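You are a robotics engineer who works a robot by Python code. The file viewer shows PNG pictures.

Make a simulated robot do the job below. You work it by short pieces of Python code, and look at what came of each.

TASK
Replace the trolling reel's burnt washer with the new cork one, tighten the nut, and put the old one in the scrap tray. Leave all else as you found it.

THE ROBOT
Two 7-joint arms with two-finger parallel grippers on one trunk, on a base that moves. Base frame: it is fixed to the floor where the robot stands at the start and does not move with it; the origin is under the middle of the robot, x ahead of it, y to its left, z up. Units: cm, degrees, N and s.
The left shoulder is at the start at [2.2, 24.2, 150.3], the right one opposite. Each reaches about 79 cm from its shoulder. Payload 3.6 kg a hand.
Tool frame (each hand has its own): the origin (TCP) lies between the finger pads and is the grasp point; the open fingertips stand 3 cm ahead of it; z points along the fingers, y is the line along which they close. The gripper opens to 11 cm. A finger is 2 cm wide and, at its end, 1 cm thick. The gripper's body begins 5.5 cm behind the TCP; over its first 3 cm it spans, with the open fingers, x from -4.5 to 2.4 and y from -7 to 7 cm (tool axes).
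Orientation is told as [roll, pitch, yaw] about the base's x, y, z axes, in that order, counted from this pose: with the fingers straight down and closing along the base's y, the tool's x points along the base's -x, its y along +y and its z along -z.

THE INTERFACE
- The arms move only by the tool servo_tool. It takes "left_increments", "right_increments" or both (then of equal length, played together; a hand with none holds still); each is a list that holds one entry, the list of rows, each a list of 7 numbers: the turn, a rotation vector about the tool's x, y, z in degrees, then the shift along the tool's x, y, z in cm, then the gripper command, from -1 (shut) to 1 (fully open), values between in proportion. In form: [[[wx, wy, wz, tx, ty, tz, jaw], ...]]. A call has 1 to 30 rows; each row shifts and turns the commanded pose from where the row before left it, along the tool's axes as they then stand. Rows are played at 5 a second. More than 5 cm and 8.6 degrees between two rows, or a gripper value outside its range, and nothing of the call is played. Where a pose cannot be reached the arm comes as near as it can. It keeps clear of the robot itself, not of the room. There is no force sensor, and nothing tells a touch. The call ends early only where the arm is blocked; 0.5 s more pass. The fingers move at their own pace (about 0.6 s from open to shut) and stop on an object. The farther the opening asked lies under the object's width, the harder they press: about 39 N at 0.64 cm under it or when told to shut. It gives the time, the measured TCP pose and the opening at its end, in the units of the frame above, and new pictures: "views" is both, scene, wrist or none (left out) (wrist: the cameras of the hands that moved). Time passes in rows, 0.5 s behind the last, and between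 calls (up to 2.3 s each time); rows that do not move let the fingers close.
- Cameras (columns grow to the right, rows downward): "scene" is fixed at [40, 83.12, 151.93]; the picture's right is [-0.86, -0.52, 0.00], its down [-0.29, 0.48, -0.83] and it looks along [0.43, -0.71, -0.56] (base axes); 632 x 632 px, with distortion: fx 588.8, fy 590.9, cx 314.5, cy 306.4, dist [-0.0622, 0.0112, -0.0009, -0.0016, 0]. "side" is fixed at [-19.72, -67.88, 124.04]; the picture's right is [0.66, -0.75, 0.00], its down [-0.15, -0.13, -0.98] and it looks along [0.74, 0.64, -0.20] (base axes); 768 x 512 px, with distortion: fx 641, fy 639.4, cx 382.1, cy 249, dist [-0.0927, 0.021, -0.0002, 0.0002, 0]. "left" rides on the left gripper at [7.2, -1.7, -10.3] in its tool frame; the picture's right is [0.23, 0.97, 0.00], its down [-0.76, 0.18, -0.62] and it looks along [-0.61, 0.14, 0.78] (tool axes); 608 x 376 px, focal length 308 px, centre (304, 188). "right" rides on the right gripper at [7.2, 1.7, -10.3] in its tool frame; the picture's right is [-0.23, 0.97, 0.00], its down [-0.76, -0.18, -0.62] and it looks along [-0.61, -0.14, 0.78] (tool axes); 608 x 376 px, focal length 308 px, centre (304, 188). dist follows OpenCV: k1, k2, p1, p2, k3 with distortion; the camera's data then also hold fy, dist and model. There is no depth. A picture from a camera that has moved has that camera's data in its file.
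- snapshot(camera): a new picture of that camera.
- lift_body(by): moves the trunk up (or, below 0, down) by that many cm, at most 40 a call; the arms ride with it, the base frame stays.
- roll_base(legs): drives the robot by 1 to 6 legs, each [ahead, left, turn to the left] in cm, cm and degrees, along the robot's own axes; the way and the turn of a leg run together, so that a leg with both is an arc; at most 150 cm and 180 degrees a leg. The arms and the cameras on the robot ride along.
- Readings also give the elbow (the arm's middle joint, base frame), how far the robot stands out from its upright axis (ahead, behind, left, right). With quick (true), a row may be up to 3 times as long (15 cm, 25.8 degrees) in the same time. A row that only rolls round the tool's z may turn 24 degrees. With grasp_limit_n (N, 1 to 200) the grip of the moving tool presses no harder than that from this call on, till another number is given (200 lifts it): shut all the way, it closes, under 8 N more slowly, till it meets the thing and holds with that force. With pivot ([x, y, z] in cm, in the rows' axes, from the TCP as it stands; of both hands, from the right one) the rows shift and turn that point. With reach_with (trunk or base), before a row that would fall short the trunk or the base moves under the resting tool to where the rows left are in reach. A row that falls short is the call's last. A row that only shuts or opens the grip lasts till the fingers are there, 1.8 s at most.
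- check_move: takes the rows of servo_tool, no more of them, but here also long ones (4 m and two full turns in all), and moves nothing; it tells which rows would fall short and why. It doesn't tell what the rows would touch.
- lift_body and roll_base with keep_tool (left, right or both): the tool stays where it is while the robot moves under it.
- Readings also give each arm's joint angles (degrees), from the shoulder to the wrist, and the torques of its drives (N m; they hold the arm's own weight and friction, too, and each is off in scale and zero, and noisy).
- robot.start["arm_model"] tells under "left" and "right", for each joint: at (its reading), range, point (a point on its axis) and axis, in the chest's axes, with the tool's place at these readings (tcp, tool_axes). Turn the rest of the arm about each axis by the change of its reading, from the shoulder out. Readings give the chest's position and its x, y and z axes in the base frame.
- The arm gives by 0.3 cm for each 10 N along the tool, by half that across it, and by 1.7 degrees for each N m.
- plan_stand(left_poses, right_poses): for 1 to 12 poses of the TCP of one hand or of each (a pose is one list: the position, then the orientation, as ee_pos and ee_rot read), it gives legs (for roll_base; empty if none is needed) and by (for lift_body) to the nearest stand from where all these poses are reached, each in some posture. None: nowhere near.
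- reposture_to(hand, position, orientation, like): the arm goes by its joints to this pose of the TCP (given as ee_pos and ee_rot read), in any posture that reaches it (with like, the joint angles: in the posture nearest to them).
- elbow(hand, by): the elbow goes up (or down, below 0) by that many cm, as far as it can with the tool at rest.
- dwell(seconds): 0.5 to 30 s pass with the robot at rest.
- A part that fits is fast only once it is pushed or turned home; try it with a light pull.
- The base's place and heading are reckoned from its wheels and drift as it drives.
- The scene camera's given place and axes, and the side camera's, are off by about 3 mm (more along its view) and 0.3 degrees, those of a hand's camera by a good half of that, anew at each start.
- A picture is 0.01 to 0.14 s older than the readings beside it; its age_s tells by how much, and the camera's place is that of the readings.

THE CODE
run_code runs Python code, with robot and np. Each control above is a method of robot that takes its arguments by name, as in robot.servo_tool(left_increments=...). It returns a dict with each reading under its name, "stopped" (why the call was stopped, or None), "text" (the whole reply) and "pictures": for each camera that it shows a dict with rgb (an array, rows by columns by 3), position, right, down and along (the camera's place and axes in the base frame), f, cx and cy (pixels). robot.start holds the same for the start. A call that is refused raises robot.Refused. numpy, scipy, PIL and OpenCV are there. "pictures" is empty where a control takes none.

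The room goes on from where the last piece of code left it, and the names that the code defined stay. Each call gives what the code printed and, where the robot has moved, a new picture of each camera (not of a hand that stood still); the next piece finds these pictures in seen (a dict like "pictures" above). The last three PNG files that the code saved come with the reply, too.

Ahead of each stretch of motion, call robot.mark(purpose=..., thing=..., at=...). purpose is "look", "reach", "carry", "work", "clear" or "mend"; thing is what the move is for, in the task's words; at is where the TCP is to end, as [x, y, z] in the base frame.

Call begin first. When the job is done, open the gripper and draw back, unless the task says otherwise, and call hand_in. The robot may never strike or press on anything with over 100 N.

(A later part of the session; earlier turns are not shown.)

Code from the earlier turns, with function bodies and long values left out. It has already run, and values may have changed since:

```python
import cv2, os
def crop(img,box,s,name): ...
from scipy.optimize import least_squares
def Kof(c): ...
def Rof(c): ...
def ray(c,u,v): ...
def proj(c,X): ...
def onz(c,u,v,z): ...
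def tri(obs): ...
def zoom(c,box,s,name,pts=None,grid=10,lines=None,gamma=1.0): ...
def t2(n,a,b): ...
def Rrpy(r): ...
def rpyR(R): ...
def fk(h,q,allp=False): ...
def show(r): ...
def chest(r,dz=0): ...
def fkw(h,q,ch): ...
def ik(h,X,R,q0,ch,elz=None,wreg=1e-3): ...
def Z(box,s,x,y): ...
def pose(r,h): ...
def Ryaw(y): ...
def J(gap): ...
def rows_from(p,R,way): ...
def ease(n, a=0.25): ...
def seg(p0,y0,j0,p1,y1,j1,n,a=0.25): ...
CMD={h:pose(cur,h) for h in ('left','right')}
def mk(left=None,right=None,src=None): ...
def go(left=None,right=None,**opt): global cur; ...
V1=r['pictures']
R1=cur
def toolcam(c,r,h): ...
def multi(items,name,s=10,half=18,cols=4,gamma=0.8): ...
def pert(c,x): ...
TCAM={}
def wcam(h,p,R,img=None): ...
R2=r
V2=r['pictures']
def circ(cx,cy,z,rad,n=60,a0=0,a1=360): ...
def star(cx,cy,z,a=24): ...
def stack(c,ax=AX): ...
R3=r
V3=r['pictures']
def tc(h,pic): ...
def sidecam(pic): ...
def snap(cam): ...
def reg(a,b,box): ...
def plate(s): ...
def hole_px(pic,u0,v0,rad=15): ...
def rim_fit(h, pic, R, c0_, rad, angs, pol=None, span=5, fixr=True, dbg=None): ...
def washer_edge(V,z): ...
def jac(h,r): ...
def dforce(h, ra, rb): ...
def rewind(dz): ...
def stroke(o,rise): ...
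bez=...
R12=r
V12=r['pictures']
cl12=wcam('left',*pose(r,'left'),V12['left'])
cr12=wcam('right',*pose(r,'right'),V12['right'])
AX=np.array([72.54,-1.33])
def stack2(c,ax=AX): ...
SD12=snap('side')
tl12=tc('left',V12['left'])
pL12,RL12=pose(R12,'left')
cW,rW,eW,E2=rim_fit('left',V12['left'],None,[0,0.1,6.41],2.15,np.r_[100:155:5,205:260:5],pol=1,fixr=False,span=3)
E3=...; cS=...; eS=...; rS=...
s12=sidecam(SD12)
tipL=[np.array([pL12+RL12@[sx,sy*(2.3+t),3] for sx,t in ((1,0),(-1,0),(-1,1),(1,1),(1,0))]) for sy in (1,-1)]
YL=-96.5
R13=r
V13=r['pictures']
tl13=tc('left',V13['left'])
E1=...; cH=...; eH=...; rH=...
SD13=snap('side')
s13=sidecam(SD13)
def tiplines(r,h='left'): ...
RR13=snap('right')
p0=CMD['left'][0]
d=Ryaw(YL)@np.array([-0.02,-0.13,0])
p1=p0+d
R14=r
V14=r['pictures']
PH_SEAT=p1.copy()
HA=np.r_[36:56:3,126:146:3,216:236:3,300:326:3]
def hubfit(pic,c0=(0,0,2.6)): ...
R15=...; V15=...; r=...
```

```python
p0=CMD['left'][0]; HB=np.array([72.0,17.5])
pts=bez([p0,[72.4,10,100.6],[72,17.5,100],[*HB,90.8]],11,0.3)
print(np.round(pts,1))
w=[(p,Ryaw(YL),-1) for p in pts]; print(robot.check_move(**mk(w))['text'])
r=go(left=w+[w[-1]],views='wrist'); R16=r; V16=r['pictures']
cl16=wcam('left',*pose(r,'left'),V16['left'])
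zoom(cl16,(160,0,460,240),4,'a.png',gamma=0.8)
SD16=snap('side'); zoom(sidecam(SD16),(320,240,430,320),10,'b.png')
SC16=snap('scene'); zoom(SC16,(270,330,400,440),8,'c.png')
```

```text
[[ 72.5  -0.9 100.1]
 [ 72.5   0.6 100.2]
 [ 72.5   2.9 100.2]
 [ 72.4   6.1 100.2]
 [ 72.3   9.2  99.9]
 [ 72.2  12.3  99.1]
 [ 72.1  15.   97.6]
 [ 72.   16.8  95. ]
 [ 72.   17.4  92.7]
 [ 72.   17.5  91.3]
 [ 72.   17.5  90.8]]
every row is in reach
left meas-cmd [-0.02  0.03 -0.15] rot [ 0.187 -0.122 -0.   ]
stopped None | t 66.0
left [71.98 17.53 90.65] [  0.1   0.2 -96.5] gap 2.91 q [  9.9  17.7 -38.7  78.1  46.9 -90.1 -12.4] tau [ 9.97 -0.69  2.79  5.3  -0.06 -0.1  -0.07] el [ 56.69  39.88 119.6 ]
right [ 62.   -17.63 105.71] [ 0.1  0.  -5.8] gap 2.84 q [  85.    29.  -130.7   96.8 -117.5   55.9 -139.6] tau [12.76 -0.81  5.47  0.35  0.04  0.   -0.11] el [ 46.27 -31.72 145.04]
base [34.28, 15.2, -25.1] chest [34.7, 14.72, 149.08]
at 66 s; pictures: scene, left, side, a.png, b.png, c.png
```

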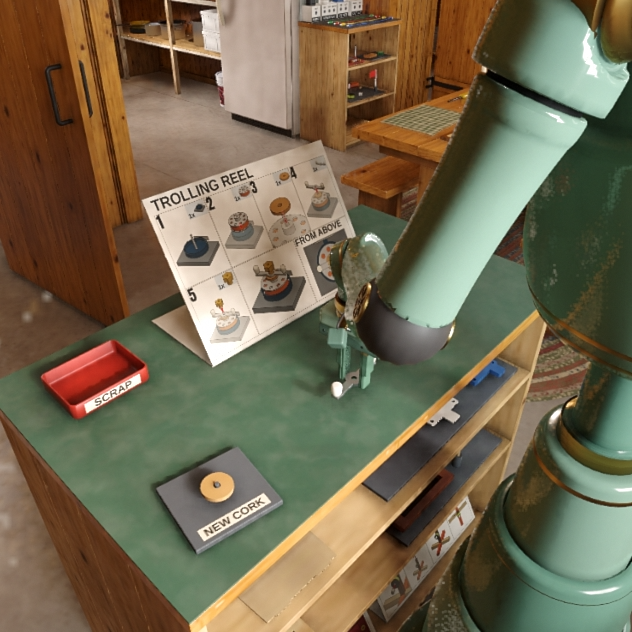

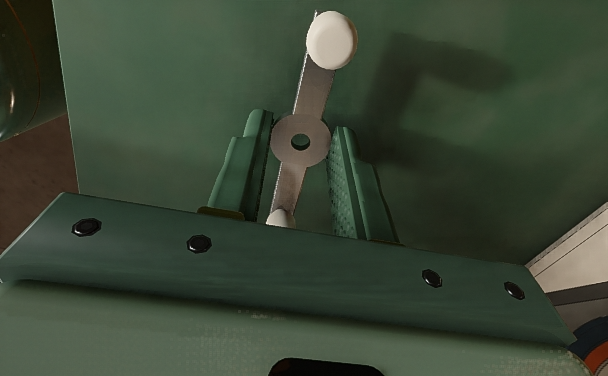

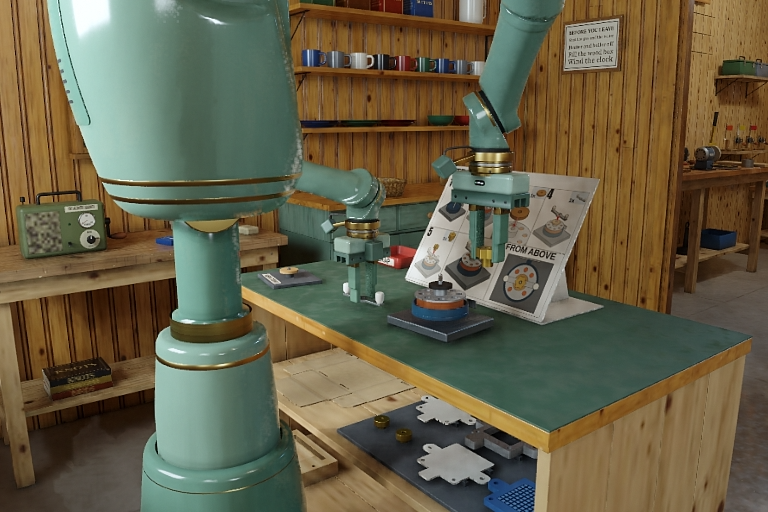

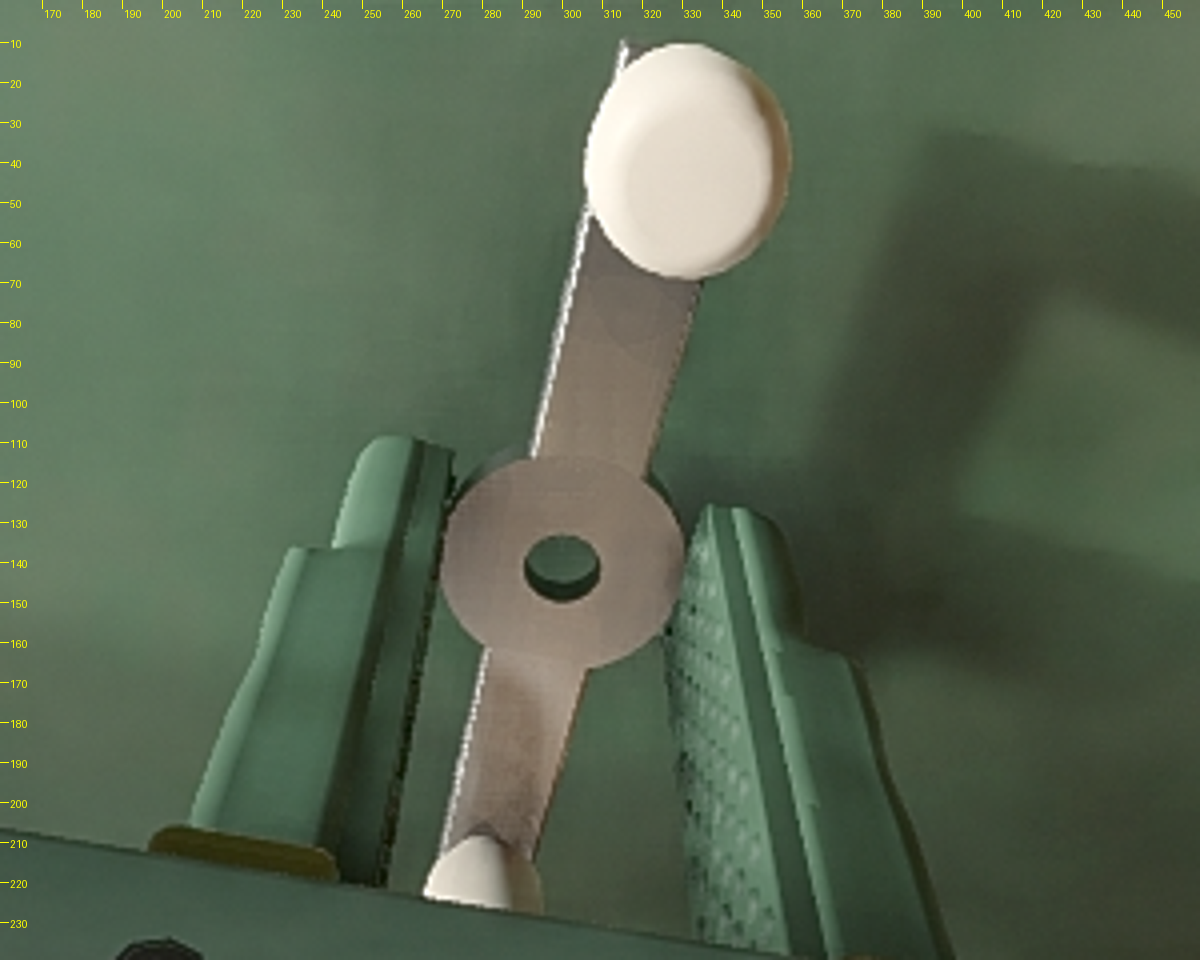

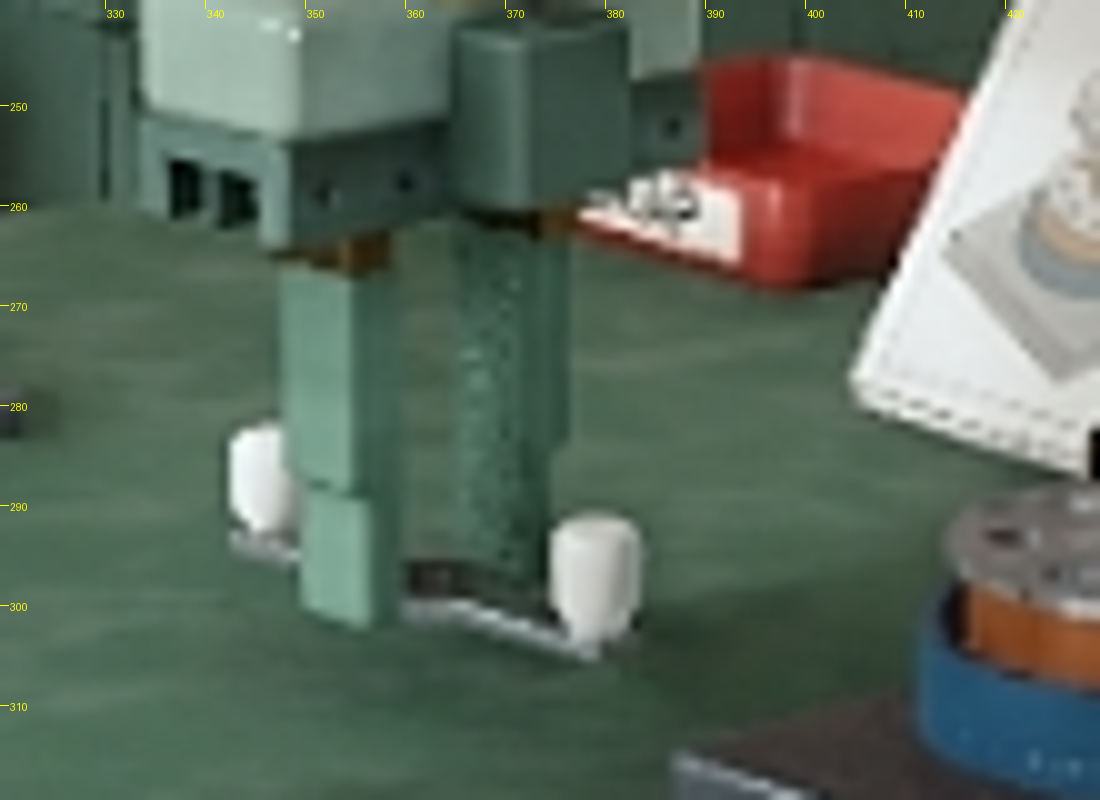

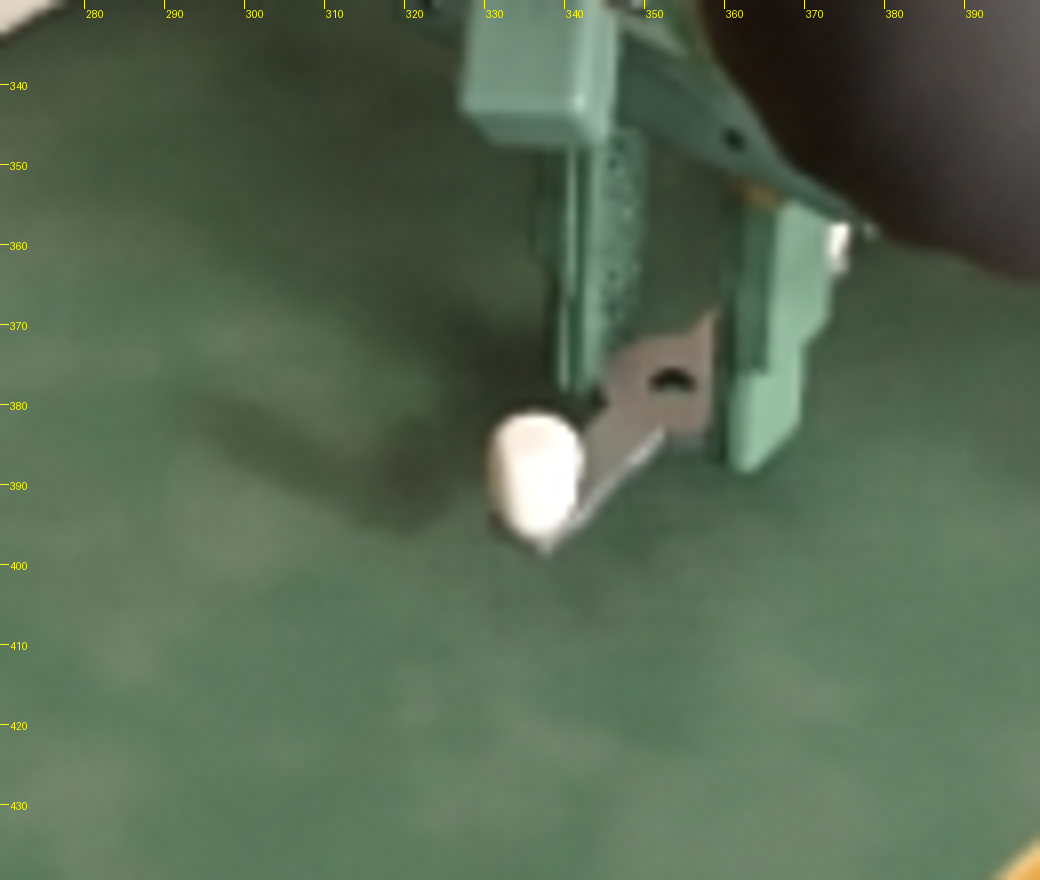

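```python
p0=CMD['left'][0]
r=go(left=[(np.r_[HB,z],Ryaw(YL),-1) for z in (90.4,90.0,89.8,89.68)],views='wrist'); R17=r; V17=r['pictures']
print('F',dforce('left',R16,R17)); print('hub',hubfit(V17['left'])[:3],hubfit(V16['left'])[:3])
zoom(V17['left'],(220,0,520,200),4,'a.png',gamma=0.8)
SC17=snap('scene'); zoom(SC17,(290,345,390,420),11,'c.png')
```

```text
left meas-cmd [ 0.05  0.11 -0.01] rot [ 0.088 -0.111 -0.   ]
stopped None | t 67.0
left [72.05 17.61 89.67] [  0.1   0.1 -96.5] gap 2.91 q [ 10.3  17.1 -39.3  75.4  45.8 -87.4 -13.6] tau [ 9.88 -0.58  2.41  5.36 -0.17 -0.08  0.  ] el [ 56.4   39.34 119.75]
right [ 62.   -17.63 105.71] [ 0.1  0.  -5.8] gap 2.84 q [  85.    29.  -130.7   96.8 -117.5   55.9 -139.6] tau [12.88 -0.58  5.33  0.32  0.04 -0.06 -0.14] el [ 46.27 -31.72 145.04]
base [34.28, 15.2, -25.1] chest [34.7, 14.73, 149.07]
F [ 0.449 -0.058 -0.732]
hub (array([-0.068,  0.007,  2.6  ]), np.float64(1.5094591093875158), np.float64(0.10144870905419628)) (array([-0.067,  0.002,  2.6  ]), np.float64(1.5064603378220118), np.float64(0.10094531797684098))
at 67 s; pictures: scene, left, side, a.png, c.png
```

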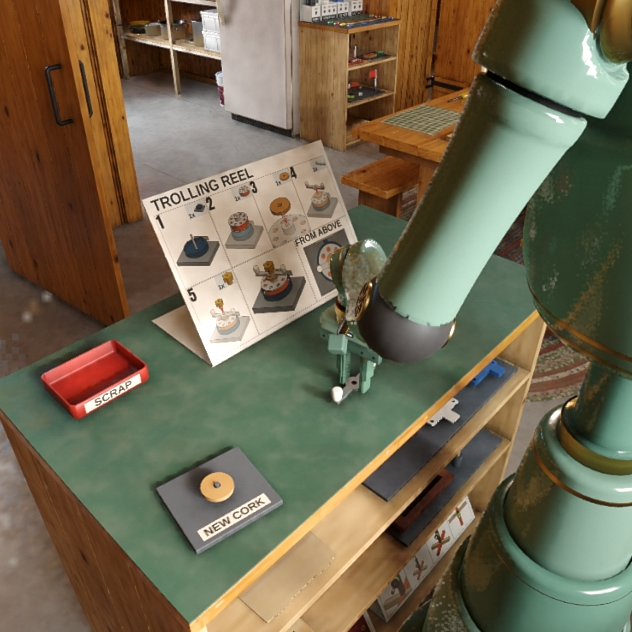

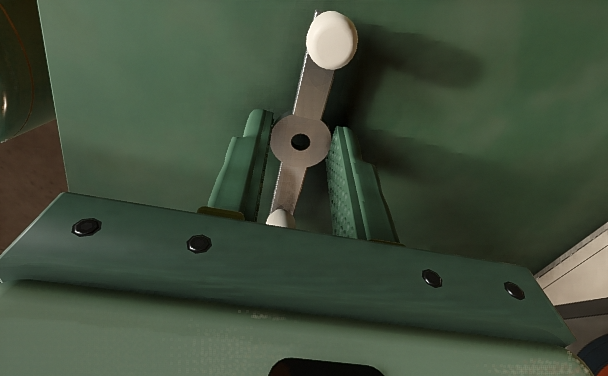

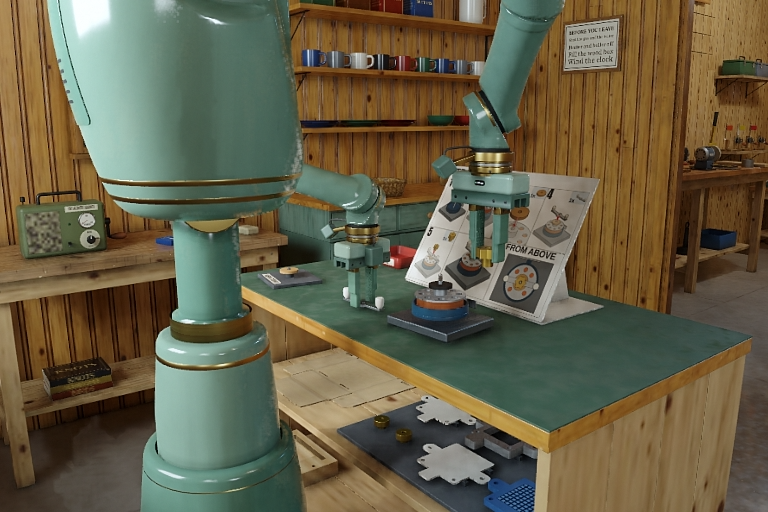

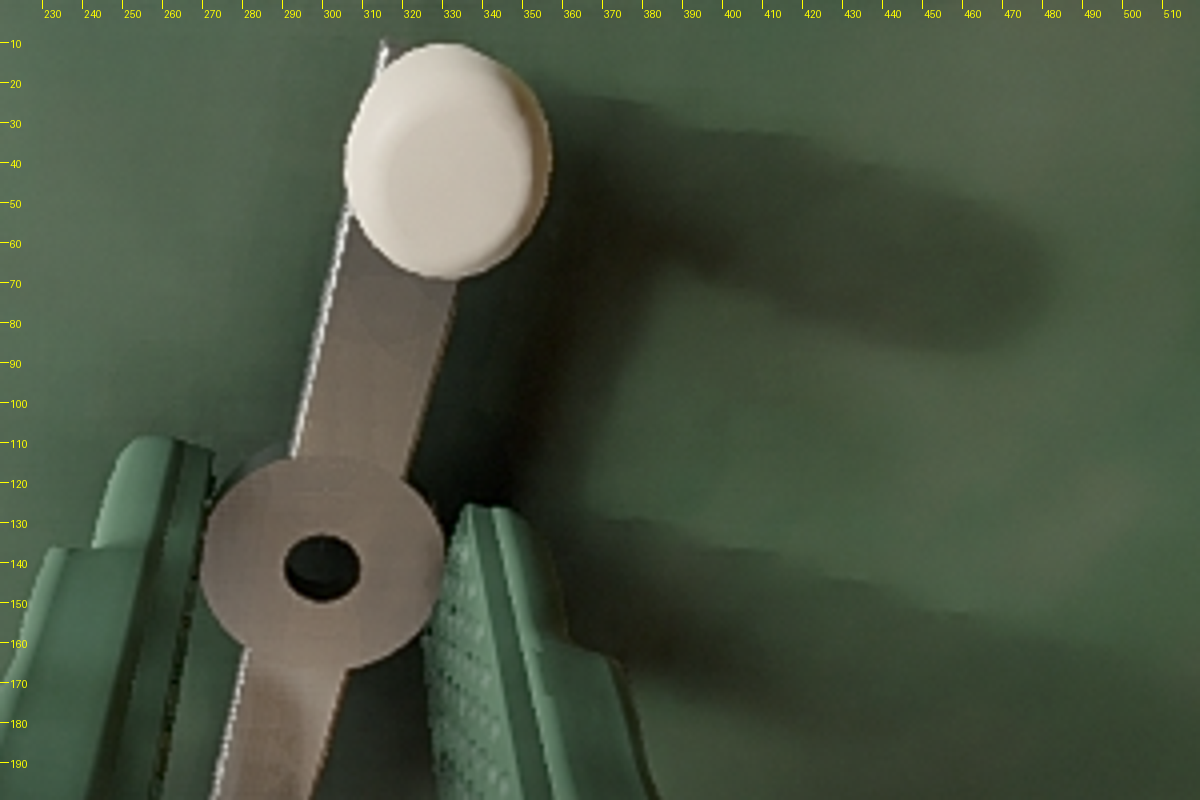

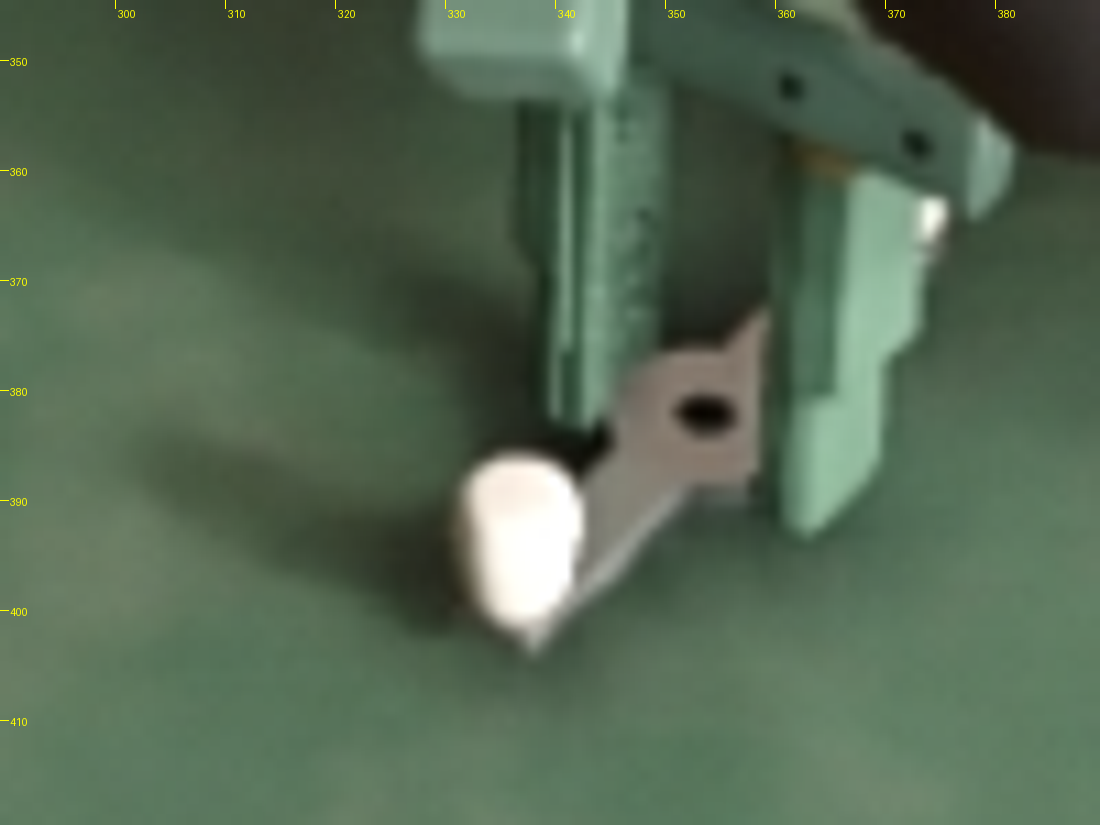

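```python
from scipy.ndimage import map_coordinates
def shadow_edge(pic,zb,xs=(2.2,2.6,3.0),yr=(1.0,7.0)):
    g=cv2.GaussianBlur(pic['rgb'].astype(np.float32).sum(2),(0,0),1.5); ys=np.arange(yr[0],yr[1],.02); pr=0
    for x in xs:
        q=proj(TCAM['left'],np.c_[np.full(len(ys),x),ys,np.full(len(ys),zb)]); pr=pr+map_coordinates(g,[q[:,1],q[:,0]],order=1)
    return ys,pr/len(xs)
for nm,V,zb in (('16',V16,4.4),('17',V17,3.35)):
    ys,pr=shadow_edge(V['left'],zb); print(nm,[(round(y,1),int(p)) for y,p in zip(ys[::10],pr[::10])])
```

```text
16 [(np.float64(1.0), 191), (np.float64(1.2), 178), (np.float64(1.4), 183), (np.float64(1.6), 187), (np.float64(1.8), 187), (np.float64(2.0), 185), (np.float64(2.2), 188), (np.float64(2.4), 190), (np.float64(2.6), 187), (np.float64(2.8), 173), (np.float64(3.0), 151), (np.float64(3.2), 137), (np.float64(3.4), 130), (np.float64(3.6), 125), (np.float64(3.8), 119), (np.float64(4.0), 116), (np.float64(4.2), 113), (np.float64(4.4), 113), (np.float64(4.6), 111), (np.float64(4.8), 114), (np.float64(5.0), 129), (np.float64(5.2), 148), (np.float64(5.4), 160), (np.float64(5.6), 165), (np.float64(5.8), 168), (np.float64(6.0), 169), (np.float64(6.2), 172), (np.float64(6.4), 176), (np.float64(6.6), 181), (np.float64(6.8), 188)]
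17 [(np.float64(1.0), 50), (np.float64(1.2), 43), (np.float64(1.4), 38), (np.float64(1.6), 31), (np.float64(1.8), 22), (np.float64(2.0), 21), (np.float64(2.2), 31), (np.float64(2.4), 47), (np.float64(2.6), 60), (np.float64(2.8), 77), (np.float64(3.0), 106), (np.float64(3.2), 126), (np.float64(3.4), 135), (np.float64(3.6), 139), (np.float64(3.8), 143), (np.float64(4.0), 143), (np.float64(4.2), 141), (np.float64(4.4), 144), (np.float64(4.6), 148), (np.float64(4.8), 149), (np.float64(5.0), 150), (np.float64(5.2), 151), (np.float64(5.4), 152), (np.float64(5.6), 155), (np.float64(5.8), 159), (np.float64(6.0), 161), (np.float64(6.2), 164), (np.float64(6.4), 169), (np.float64(6.6), 175), (np.float64(6.8), 180)]
at 67 s; pictures: none, as the robot has not moved
```

```python
z=89.68
for dz in (0.38,0.2,0.18):
    z-=dz
    r=go(left=[(np.r_[HB,z],Ryaw(YL),-1)],views='wrist'); F=dforce('left',R17,r)
    ys,pr=shadow_edge(r['pictures']['left'],3.2); g=np.gradient(pr); 
    print('z',z,'F',F,'hub',hubfit(r['pictures']['left'])[0],'shadow edge',ys[np.argmax(g[15:])+15])
    if F[2]<-2.5: break
R18=r; V18=r['pictures']
zoom(V18['left'],(220,0,520,200),4,'a.png',gamma=0.8)
SC18=snap('scene'); zoom(SC18,(290,345,390,420),11,'c.png')
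```

```text
left meas-cmd [-0.12  0.12  0.03] rot [ 0.187 -0.122 -0.   ]
stopped None | t 67.6
left [71.88 17.62 89.33] [  0.1   0.2 -96.5] gap 2.91 q [ 10.5  16.8 -39.6  74.2  45.3 -86.3 -14.1] tau [ 9.72 -0.85  2.46  5.42 -0.14 -0.08 -0.06] el [ 56.41  39.36 119.52]
right [ 62.   -17.63 105.71] [ 0.1  0.  -5.8] gap 2.84 q [  85.    29.  -130.7   96.8 -117.5   55.9 -139.6] tau [12.85 -0.84  5.6  -0.07  0.09 -0.06 -0.14] el [ 46.27 -31.72 145.04]
base [34.28, 15.2, -25.1] chest [34.7, 14.72, 149.07]
z 89.30000000000001 F [-0.25  -0.073  0.143] hub [-0.068  0.007  2.6  ] shadow edge 2.100000000000001
left meas-cmd [-0.04  0.11 -0.06] rot [ 0.088 -0.111 -0.   ]
stopped None | t 68.2
left [71.96 17.61 89.04] [  0.1   0.1 -96.5] gap 2.91 q [ 10.6  16.7 -39.7  73.6  45.1 -85.7 -14.4] tau [10.05 -0.73  2.29  5.04 -0.13 -0.02 -0.12] el [ 56.62  39.53 119.71]
right [ 62.   -17.63 105.71] [ 0.1  0.  -5.8] gap 2.84 q [  85.    29.  -130.7   96.8 -117.5   55.9 -139.6] tau [13.   -0.49  5.29  0.26  0.09 -0.06 -0.11] el [ 46.27 -31.72 145.04]
base [34.28, 15.2, -25.1] chest [34.71, 14.72, 149.07]
z 89.10000000000001 F [ 0.189 -0.417 -1.015] hub [-0.069  0.007  2.6  ] shadow edge 1.7800000000000007
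left meas-cmd [-0.05  0.15  0.08] rot [ 0.077 -0.21  -0.   ]
stopped None | t 68.7
left [71.95 17.65 89.  ] [  0.2   0.1 -96.5] gap 2.91 q [ 10.6  16.7 -39.7  73.5  45.  -85.5 -14.5] tau [ 7.59  0.74  2.08  4.17 -0.11 -0.08 -0.08] el [ 56.62  39.53 119.71]
right [ 61.97 -17.63 105.72] [ 0.1  0.  -5.8] gap 2.84 q [  84.9   29.  -130.7   96.8 -117.5   55.9 -139.6] tau [12.64 -0.78  5.62  0.24  0.11 -0.05 -0.11] el [ 46.27 -31.72 145.04]
base [34.28, 15.2, -25.1] chest [34.67, 14.72, 149.08]
z 88.92 F [-0.295  0.42  -5.525] hub [-0.069  0.007  2.6  ] shadow edge 1.6600000000000006
at 69 s; pictures: scene, left, side, a.png, c.png
```

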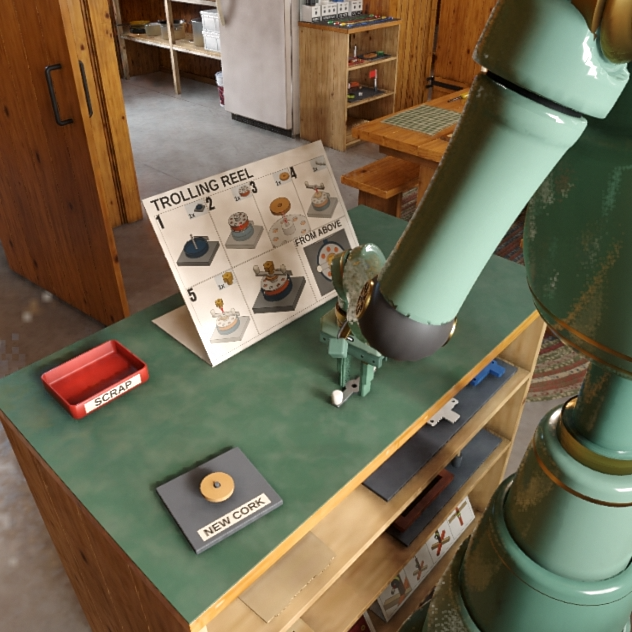

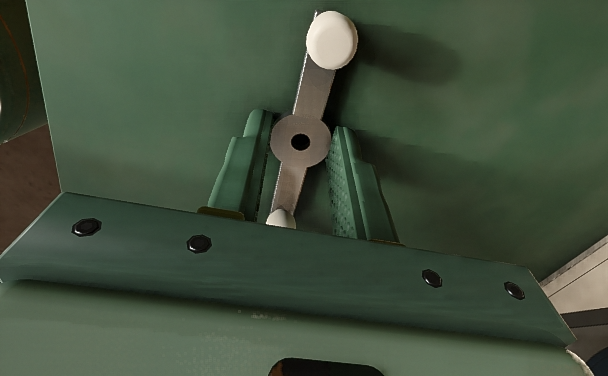

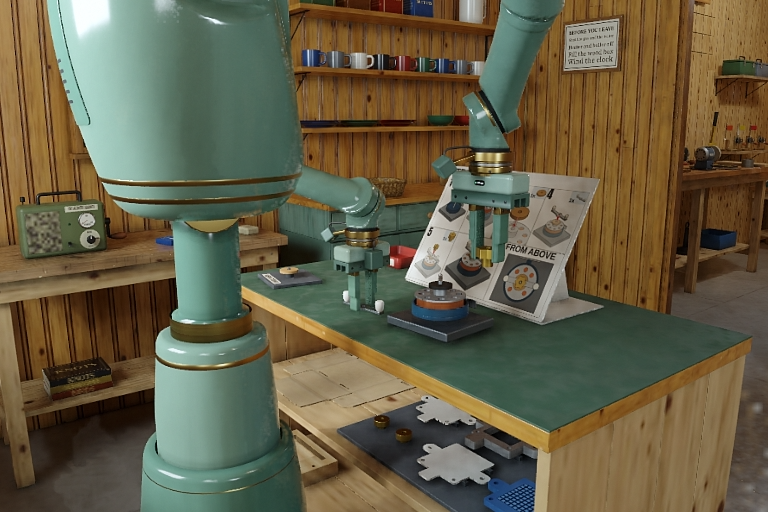

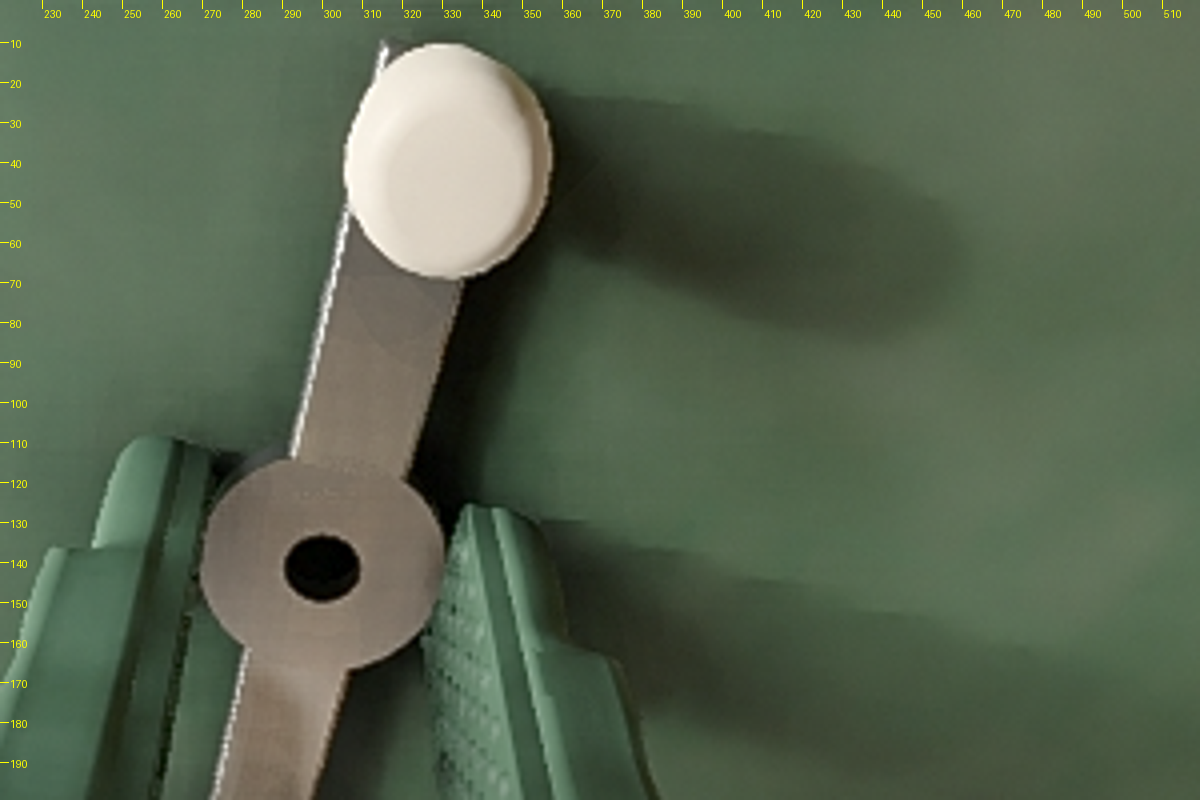

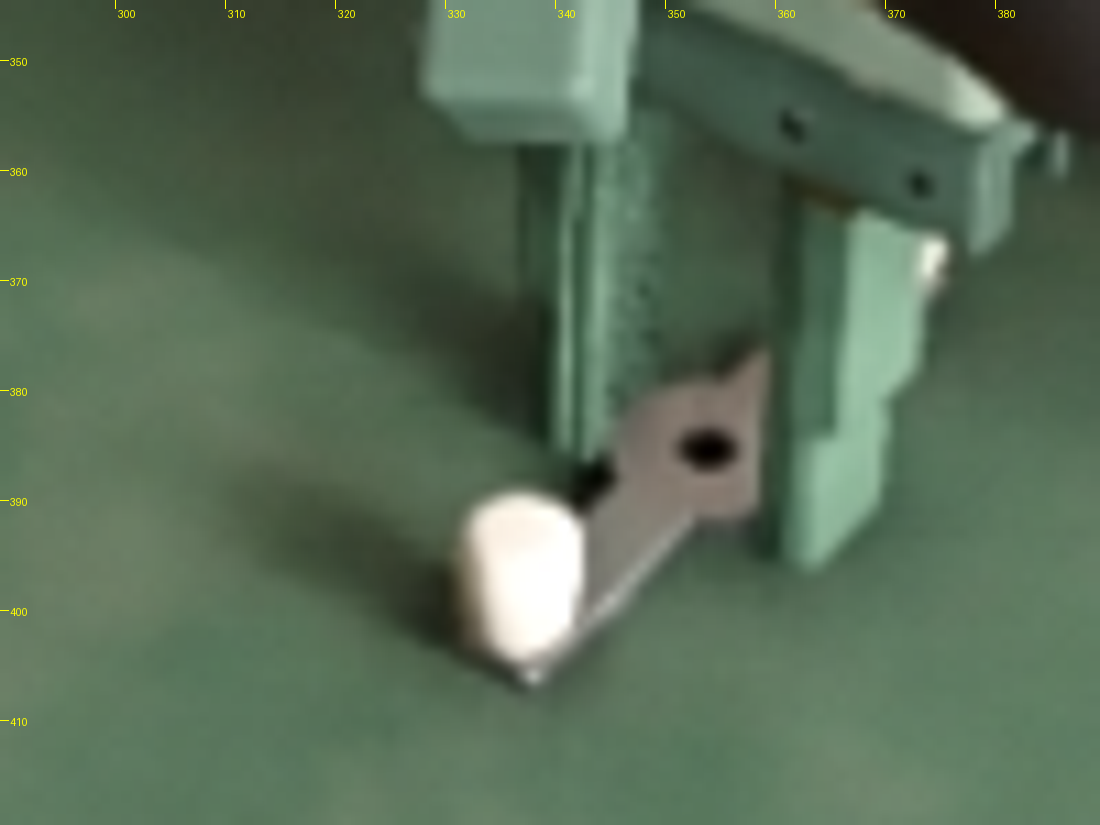

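```python
ZB=89.07  # TCP height at which the held handle touched the bench
robot.mark(purpose='reach',thing='the burnt washer',at=[72.53,-1.34,96.7])
p0=np.r_[HB,89.08]
w=[(p0,Ryaw(YL),J(3.6)),(p0+[0,0,0.05],Ryaw(YL),J(4.2)),(p0+[0,0,0.5],Ryaw(YL),J(4.6))]
pts=bez([p0+[0,0,0.5],[72,17.5,99],[72.3,8,101.5],[72.53,-1.34,101],[72.53,-1.34,98.0]],11,0.25)
w+=[(p,Ryaw(YL),J(min(5.6,4.8+.3*i))) for i,p in enumerate(pts)]
print(np.round(pts,1)); print(robot.check_move(**mk(w))['text'])
r=go(left=w+[w[-1]],views='wrist'); R19=r; V19=r['pictures']
cW,rW,eW,E2=rim_fit('left',V19['left'],None,[0,0,3.8],2.17,np.r_[95:266:6],pol=1,fixr=False,span=4); print('washer top',cW,rW,eW)
zoom(V19['left'],(210,20,400,200),6,'a.png',pts=E2,gamma=0.7)
```

```text
[[ 72.   17.5  90.1]
 [ 72.   17.3  91.8]
 [ 72.   16.3  94.4]
 [ 72.1  14.4  96.8]
 [ 72.2  11.8  98.5]
 [ 72.3   8.9  99.6]
 [ 72.3   5.9 100.1]
 [ 72.4   2.8 100.2]
 [ 72.5   0.1  99.6]
 [ 72.5  -1.2  98.5]
 [ 72.5  -1.3  98. ]]
every row is in reach
left meas-cmd [ 0.01  0.06 -0.15] rot [ 0.088 -0.111 -0.1  ]
stopped None | t 72.0
left [72.54 -1.28 97.85] [  0.1   0.1 -96.6] gap 5.62 q [  29.4   -6.1  -43.5   57.3   46.4 -100.1   -1. ] tau [13.16 -6.03  1.46  5.77 -0.16 -0.01 -0.07] el [ 59.85  24.16 123.37]
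right [ 61.99 -17.63 105.71] [ 0.1  0.  -5.8] gap 2.84 q [  85.    29.  -130.7   96.8 -117.5   55.9 -139.6] tau [12.69 -0.31  5.59  0.43  0.09 -0.07 -0.07] el [ 46.27 -31.72 145.04]
base [34.28, 15.2, -25.1] chest [34.7, 14.71, 149.07]
washer top [-0.101  0.06   3.8  ] 2.1914424388192986 0.26078041793811685
at 72 s; pictures: scene, left, side, a.png
```

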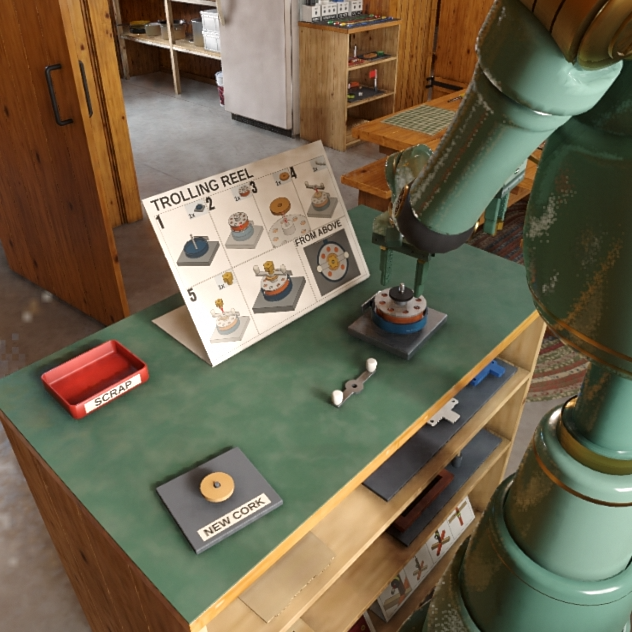

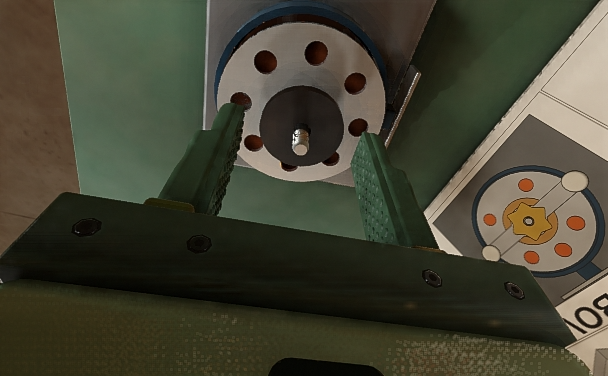

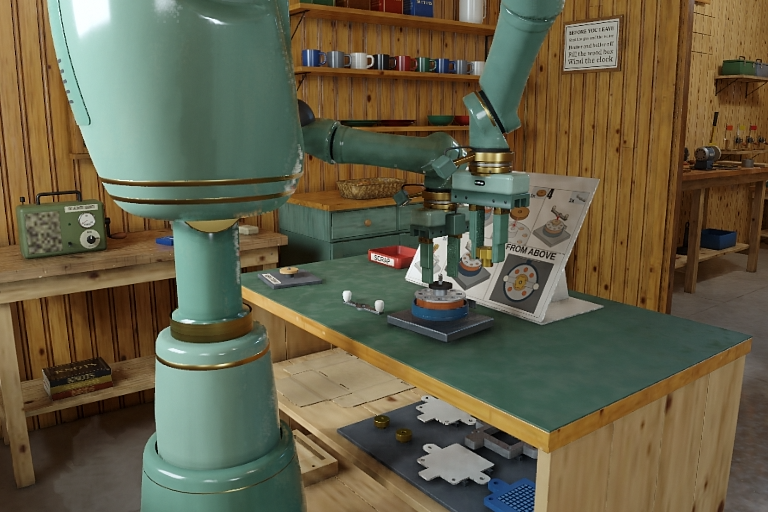

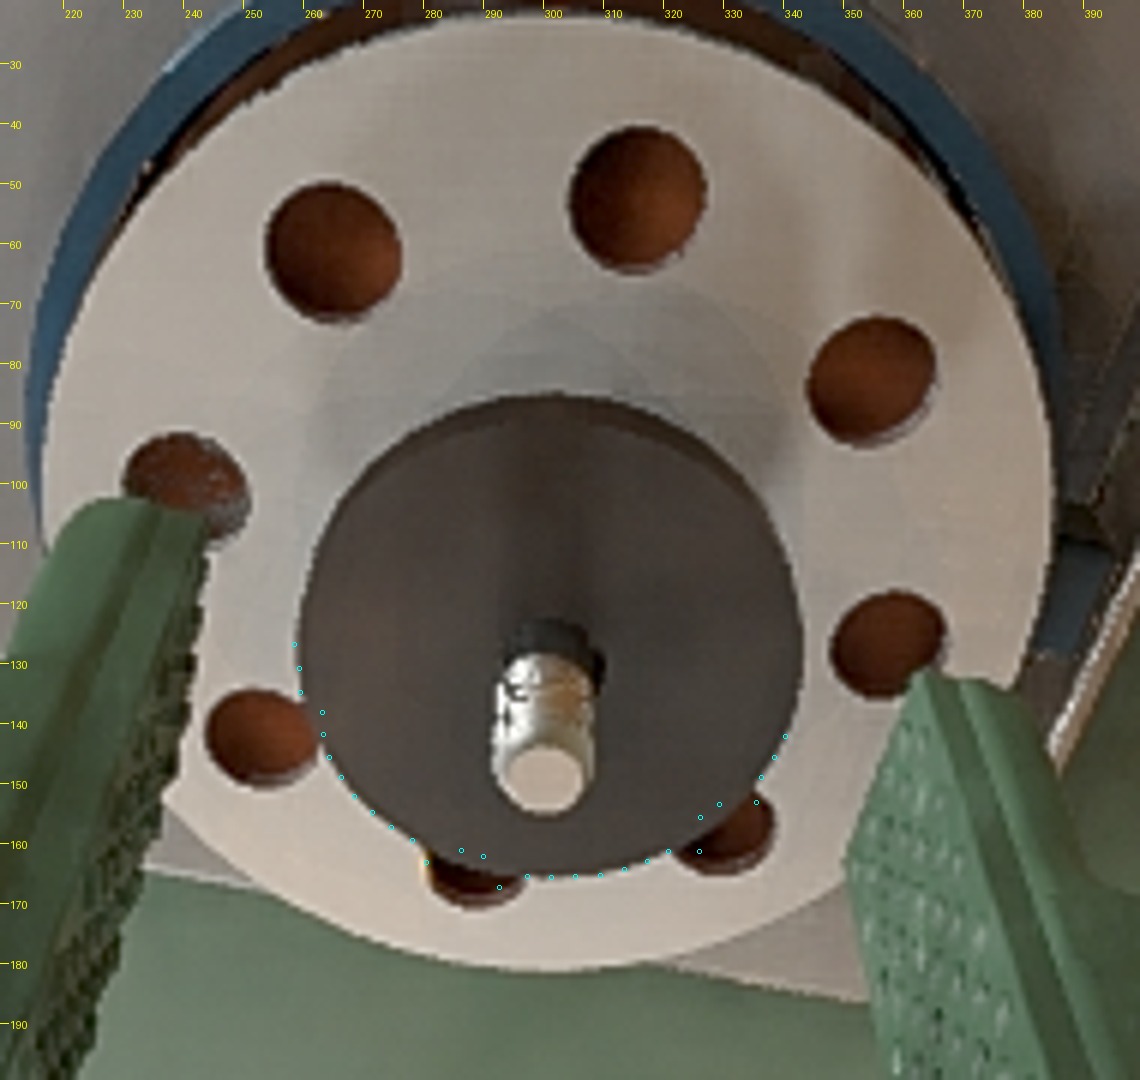

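```python
def edge_pts(cam,g,A,N,span,pol):
    s=np.arange(-span,span+.01,.1); E=[];M=[]
    for a,n in zip(A,N):
        q=a+s[:,None]*n; pr=map_coordinates(g,[q[:,1],q[:,0]],order=3,mode='nearest',prefilter=False)
        m=pol*np.gradient(pr,s); i=np.argmax(m); lo,hi=max(0,i-12),min(len(s),i+13); wv=np.clip(m[lo:hi]-0.5*m[i],0,None)
        E.append(a+(wv@s[lo:hi]/max(wv.sum(),1e-9))*n); M.append(m[i])
    return np.array(E),np.array(M)
SP=dict(R=4.7,rh=3.25,r=0.5)
def spool_fit(h,pic,x0,free=False,mask=None,minm=12):
    # x0: tool-frame centre of the spool's top and the angle of a hole
    cam=TCAM[h]; img=pic['rgb'].astype(np.float32); g=cv2.GaussianBlur(img[...,1]*.5+img[...,2]*.5,(0,0),0.5); g=g/np.percentile(g[20:110,240:370],75)*150
    tr=np.radians(np.arange(0,360,3.)); th=np.radians(np.arange(-100,101,12.5))
    def model(x,dr=0):
        R_,rh,r_=(SP['R'],x[4],x[5]) if free else (SP['R'],SP['rh'],SP['r'])
        L=[np.c_[x[0]+(R_+dr)*np.cos(tr),x[1]+(R_+dr)*np.sin(tr)]]
        for k in range(8):
            a=np.radians(x[3]+45*k); L.append(np.c_[x[0]+rh*np.cos(a)+(r_-dr)*np.cos(th),x[1]+rh*np.sin(a)+(r_-dr)*np.sin(th)])
        L=np.concatenate(L); return proj(cam,np.c_[L,np.full(len(L),x[2])])
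    x=np.array(list(x0)+([SP['rh'],SP['r']] if free else []),float)
    for span in (5,3,2,1.6):
        A=model(x); N=model(x,.05)-A; N/=np.linalg.norm(N,axis=1)[:,None]
        E,M=edge_pts(cam,g,A,N,span,-1); ok=(M>minm)&(A[:,1]>3)
        ins=np.clip(np.round(A-3.5*N).astype(int),0,[607,375]); px=img[ins[:,1],ins[:,0]]
        ok&=(px[:,1]<px[:,0]*1.04)&(px[:,2]>px[:,0]*0.68)
        if mask is not None: ok&=mask(A)
        sol=least_squares(lambda x:((model(x)-E)*N).sum(1)[ok],x,loss='cauchy',f_scale=.3); x=sol.x
    return x,np.median(np.abs(sol.fun)),E[ok]
x,e,E=spool_fit('left',V19['left'],[0,0.05,5.6,0],free=True); print(x,e,len(E)); SP['rh'],SP['r']=x[4],x[5]; S19=x
zoom(V19['left'],(210,10,400,200),5.5,'a.png',pts=E,gamma=0.7)
for nm,V,z0,R_ in (('12',V12,8.3,R12),('13',V13,5.0,R13),('14',V14,5.0,R14),('15',V15,7.8,R15),('19',V19,5.6,R19)):
    x,e,E=spool_fit('left',V['left'],[0,0,z0,0]); p,R=pose(R_,'left'); print(nm,x,e,len(E),'world',p+R@x[:3])
for zt in (1.8,1.9,2.0,2.1): print(zt,onz(TCAM['left'],300.67,149.5,zt))
```

```text
[-0.078  0.015  5.634  0.108  3.395  0.574] 0.10468208575101504 199
12 [0.017 0.07  8.288 0.145] 0.11743127466416303 186 world [72.47  -1.349 92.322]
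13 [-0.019 -0.153  4.989  0.106] 0.12225655667333682 155 world [72.563 -1.274 92.331]
14 [ 0.02  -0.005  4.973  0.136] 0.1147488574014979 157 world [72.437 -1.342 92.247]
15 [-0.027 -0.034  7.803  0.155] 0.12971739490638876 157 world [72.628 -1.241 92.257]
19 [-0.078  0.015  5.634  0.108] 0.10465774426026889 199 world [72.557 -1.35  92.216]
1.8 [-0.01  0.02  1.8 ]
1.9 [-0.07   0.033  1.9  ]
2.0 [-0.129  0.045  2.   ]
2.1 [-0.189  0.058  2.1  ]
at 72 s; pictures: a.png
```

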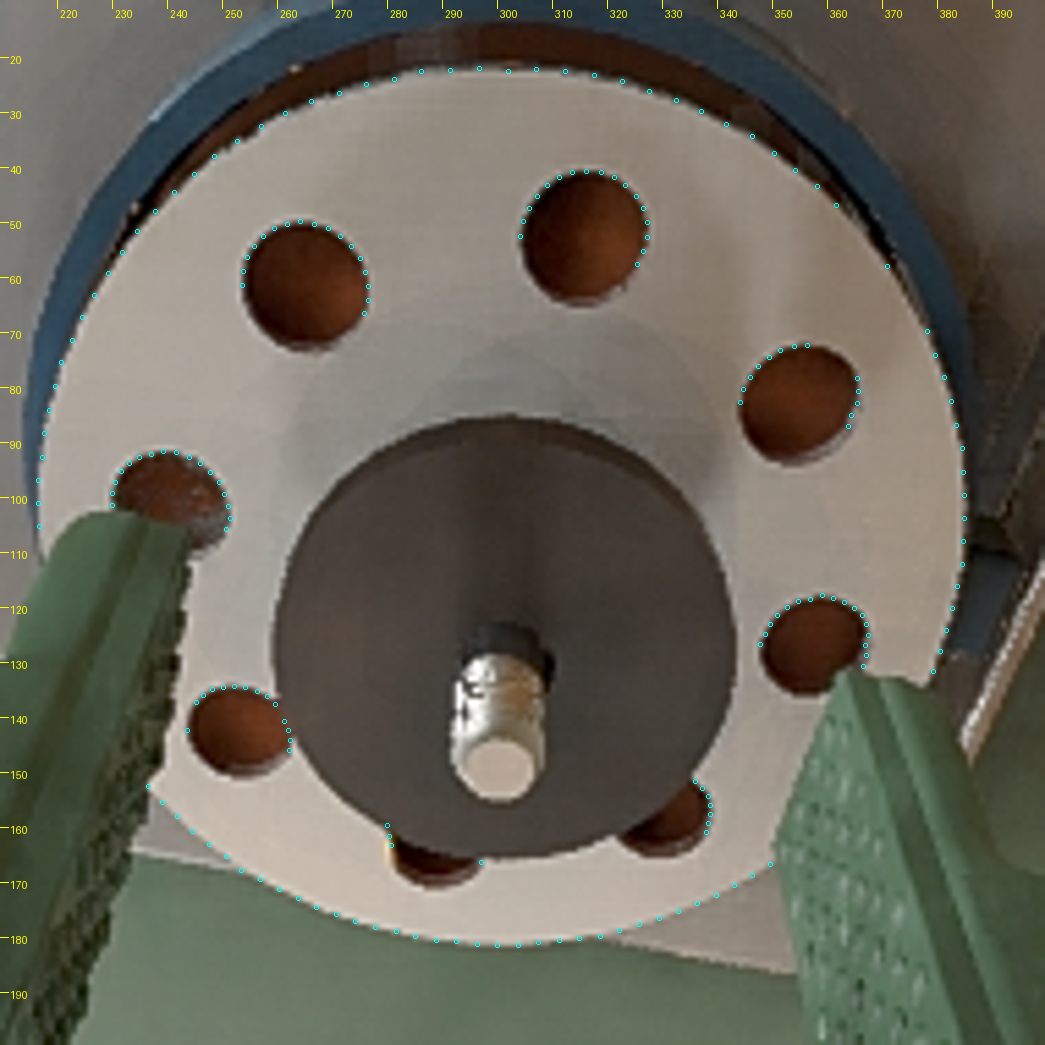

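```python
p0=CMD['left'][0]; d=Ryaw(YL)@np.array([-0.06,0.02,0]); p1=np.r_[(p0+d)[:2],96.68]
w=[((p0+p1)/2,Ryaw(YL),J(5.4)),(p1,Ryaw(YL),J(5.1)),(p1,Ryaw(YL),J(4.9)),(p1,Ryaw(YL),-1),(p1,Ryaw(YL),-1),(p1,Ryaw(YL),-1)]
r=go(left=w,views='wrist',grasp_limit_n=20); R20=r; V20=r['pictures']; PW_SEAT=p1.copy(); print(PW_SEAT)
print('spool',spool_fit('left',V20['left'],[0,0,4.37,0])[:2])
zoom(V20['left'],(210,20,400,200),6,'a.png',gamma=0.7)
if 3.9<r['left_finger_gap']<4.5:
    robot.mark(purpose='carry',thing='the burnt washer (off the shaft, laid aside)',at=[78,30,89.1])
    r=go(left=[(p1+[0,0,z],Ryaw(YL),-1) for z in (0.2,0.6,1.2,1.9,2.6,3.1)],views='wrist'); R21=r; V21=r['pictures']
    print('spool',spool_fit('left',V21['left'],[0,0,7.47,0])[:2])
    zoom(V21['left'],(210,20,400,200),6,'b.png',gamma=0.7)
    SD21=snap('side'); zoom(sidecam(SD21),(410,245,475,305),15,'c.png'); plate(SD21)
```

```text
left meas-cmd [ 0.077  0.162 -0.01 ] rot [ 0.309  0.065 -0.1  ]
stopped None | t 74.1
left [72.62 -1.24 96.67] [ -0.1   0.3 -96.6] gap 4.31 q [ 30.5  -7.  -44.4  52.6  45.2 -95.9  -3. ] tau [13.42 -6.42  1.74  5.43 -0.09 -0.09 -0.04] el [ 60.04  23.29 123.64]
right [ 61.99 -17.64 105.71] [ 0.1  0.  -5.8] gap 2.84 q [  85.    29.  -130.7   96.8 -117.5   55.9 -139.6] tau [12.83 -0.43  5.37  0.44  0.07 -0.1  -0.09] el [ 46.27 -31.72 145.04]
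base [34.28, 15.2, -25.1] chest [34.7, 14.71, 149.08]
[72.543 -1.402 96.68 ]
spool (array([ 0.028, -0.043,  4.351,  0.066]), np.float64(0.16639041267781407))
left meas-cmd [ 0.077  0.182 -0.1  ] rot [ 0.309  0.065 -0.1  ]
stopped None | t 75.8
left [72.62 -1.22 99.68] [ -0.1   0.3 -96.6] gap 4.31 q [  29.    -6.1  -42.    61.1   47.9 -105.5    1.2] tau [13.55 -6.24  1.9   5.81 -0.01 -0.16 -0.03] el [ 59.97  24.26 122.99]
right [ 61.99 -17.63 105.71] [ 0.1  0.  -5.8] gap 2.84 q [  85.    29.  -130.7   96.8 -117.5   55.9 -139.6] tau [13.07 -0.89  5.32  0.6   0.06 -0.02 -0.08] el [ 46.27 -31.72 145.04]
base [34.28, 15.2, -25.1] chest [34.7, 14.72, 149.08]
spool (array([-0.017, -0.093,  7.404,  0.065]), np.float64(0.08757986003359385))
plate shift px (array([1.291, 0.27 ], dtype=float32), 0.833) (array([0.388, 0.088], dtype=float32), 0.978) (array([-0.18, -0.31], dtype=float32), 0.928) card (array([0.092, 0.056], dtype=float32), 0.884)
at 76 s; pictures: scene, left, side, a.png, b.png, c.png
```

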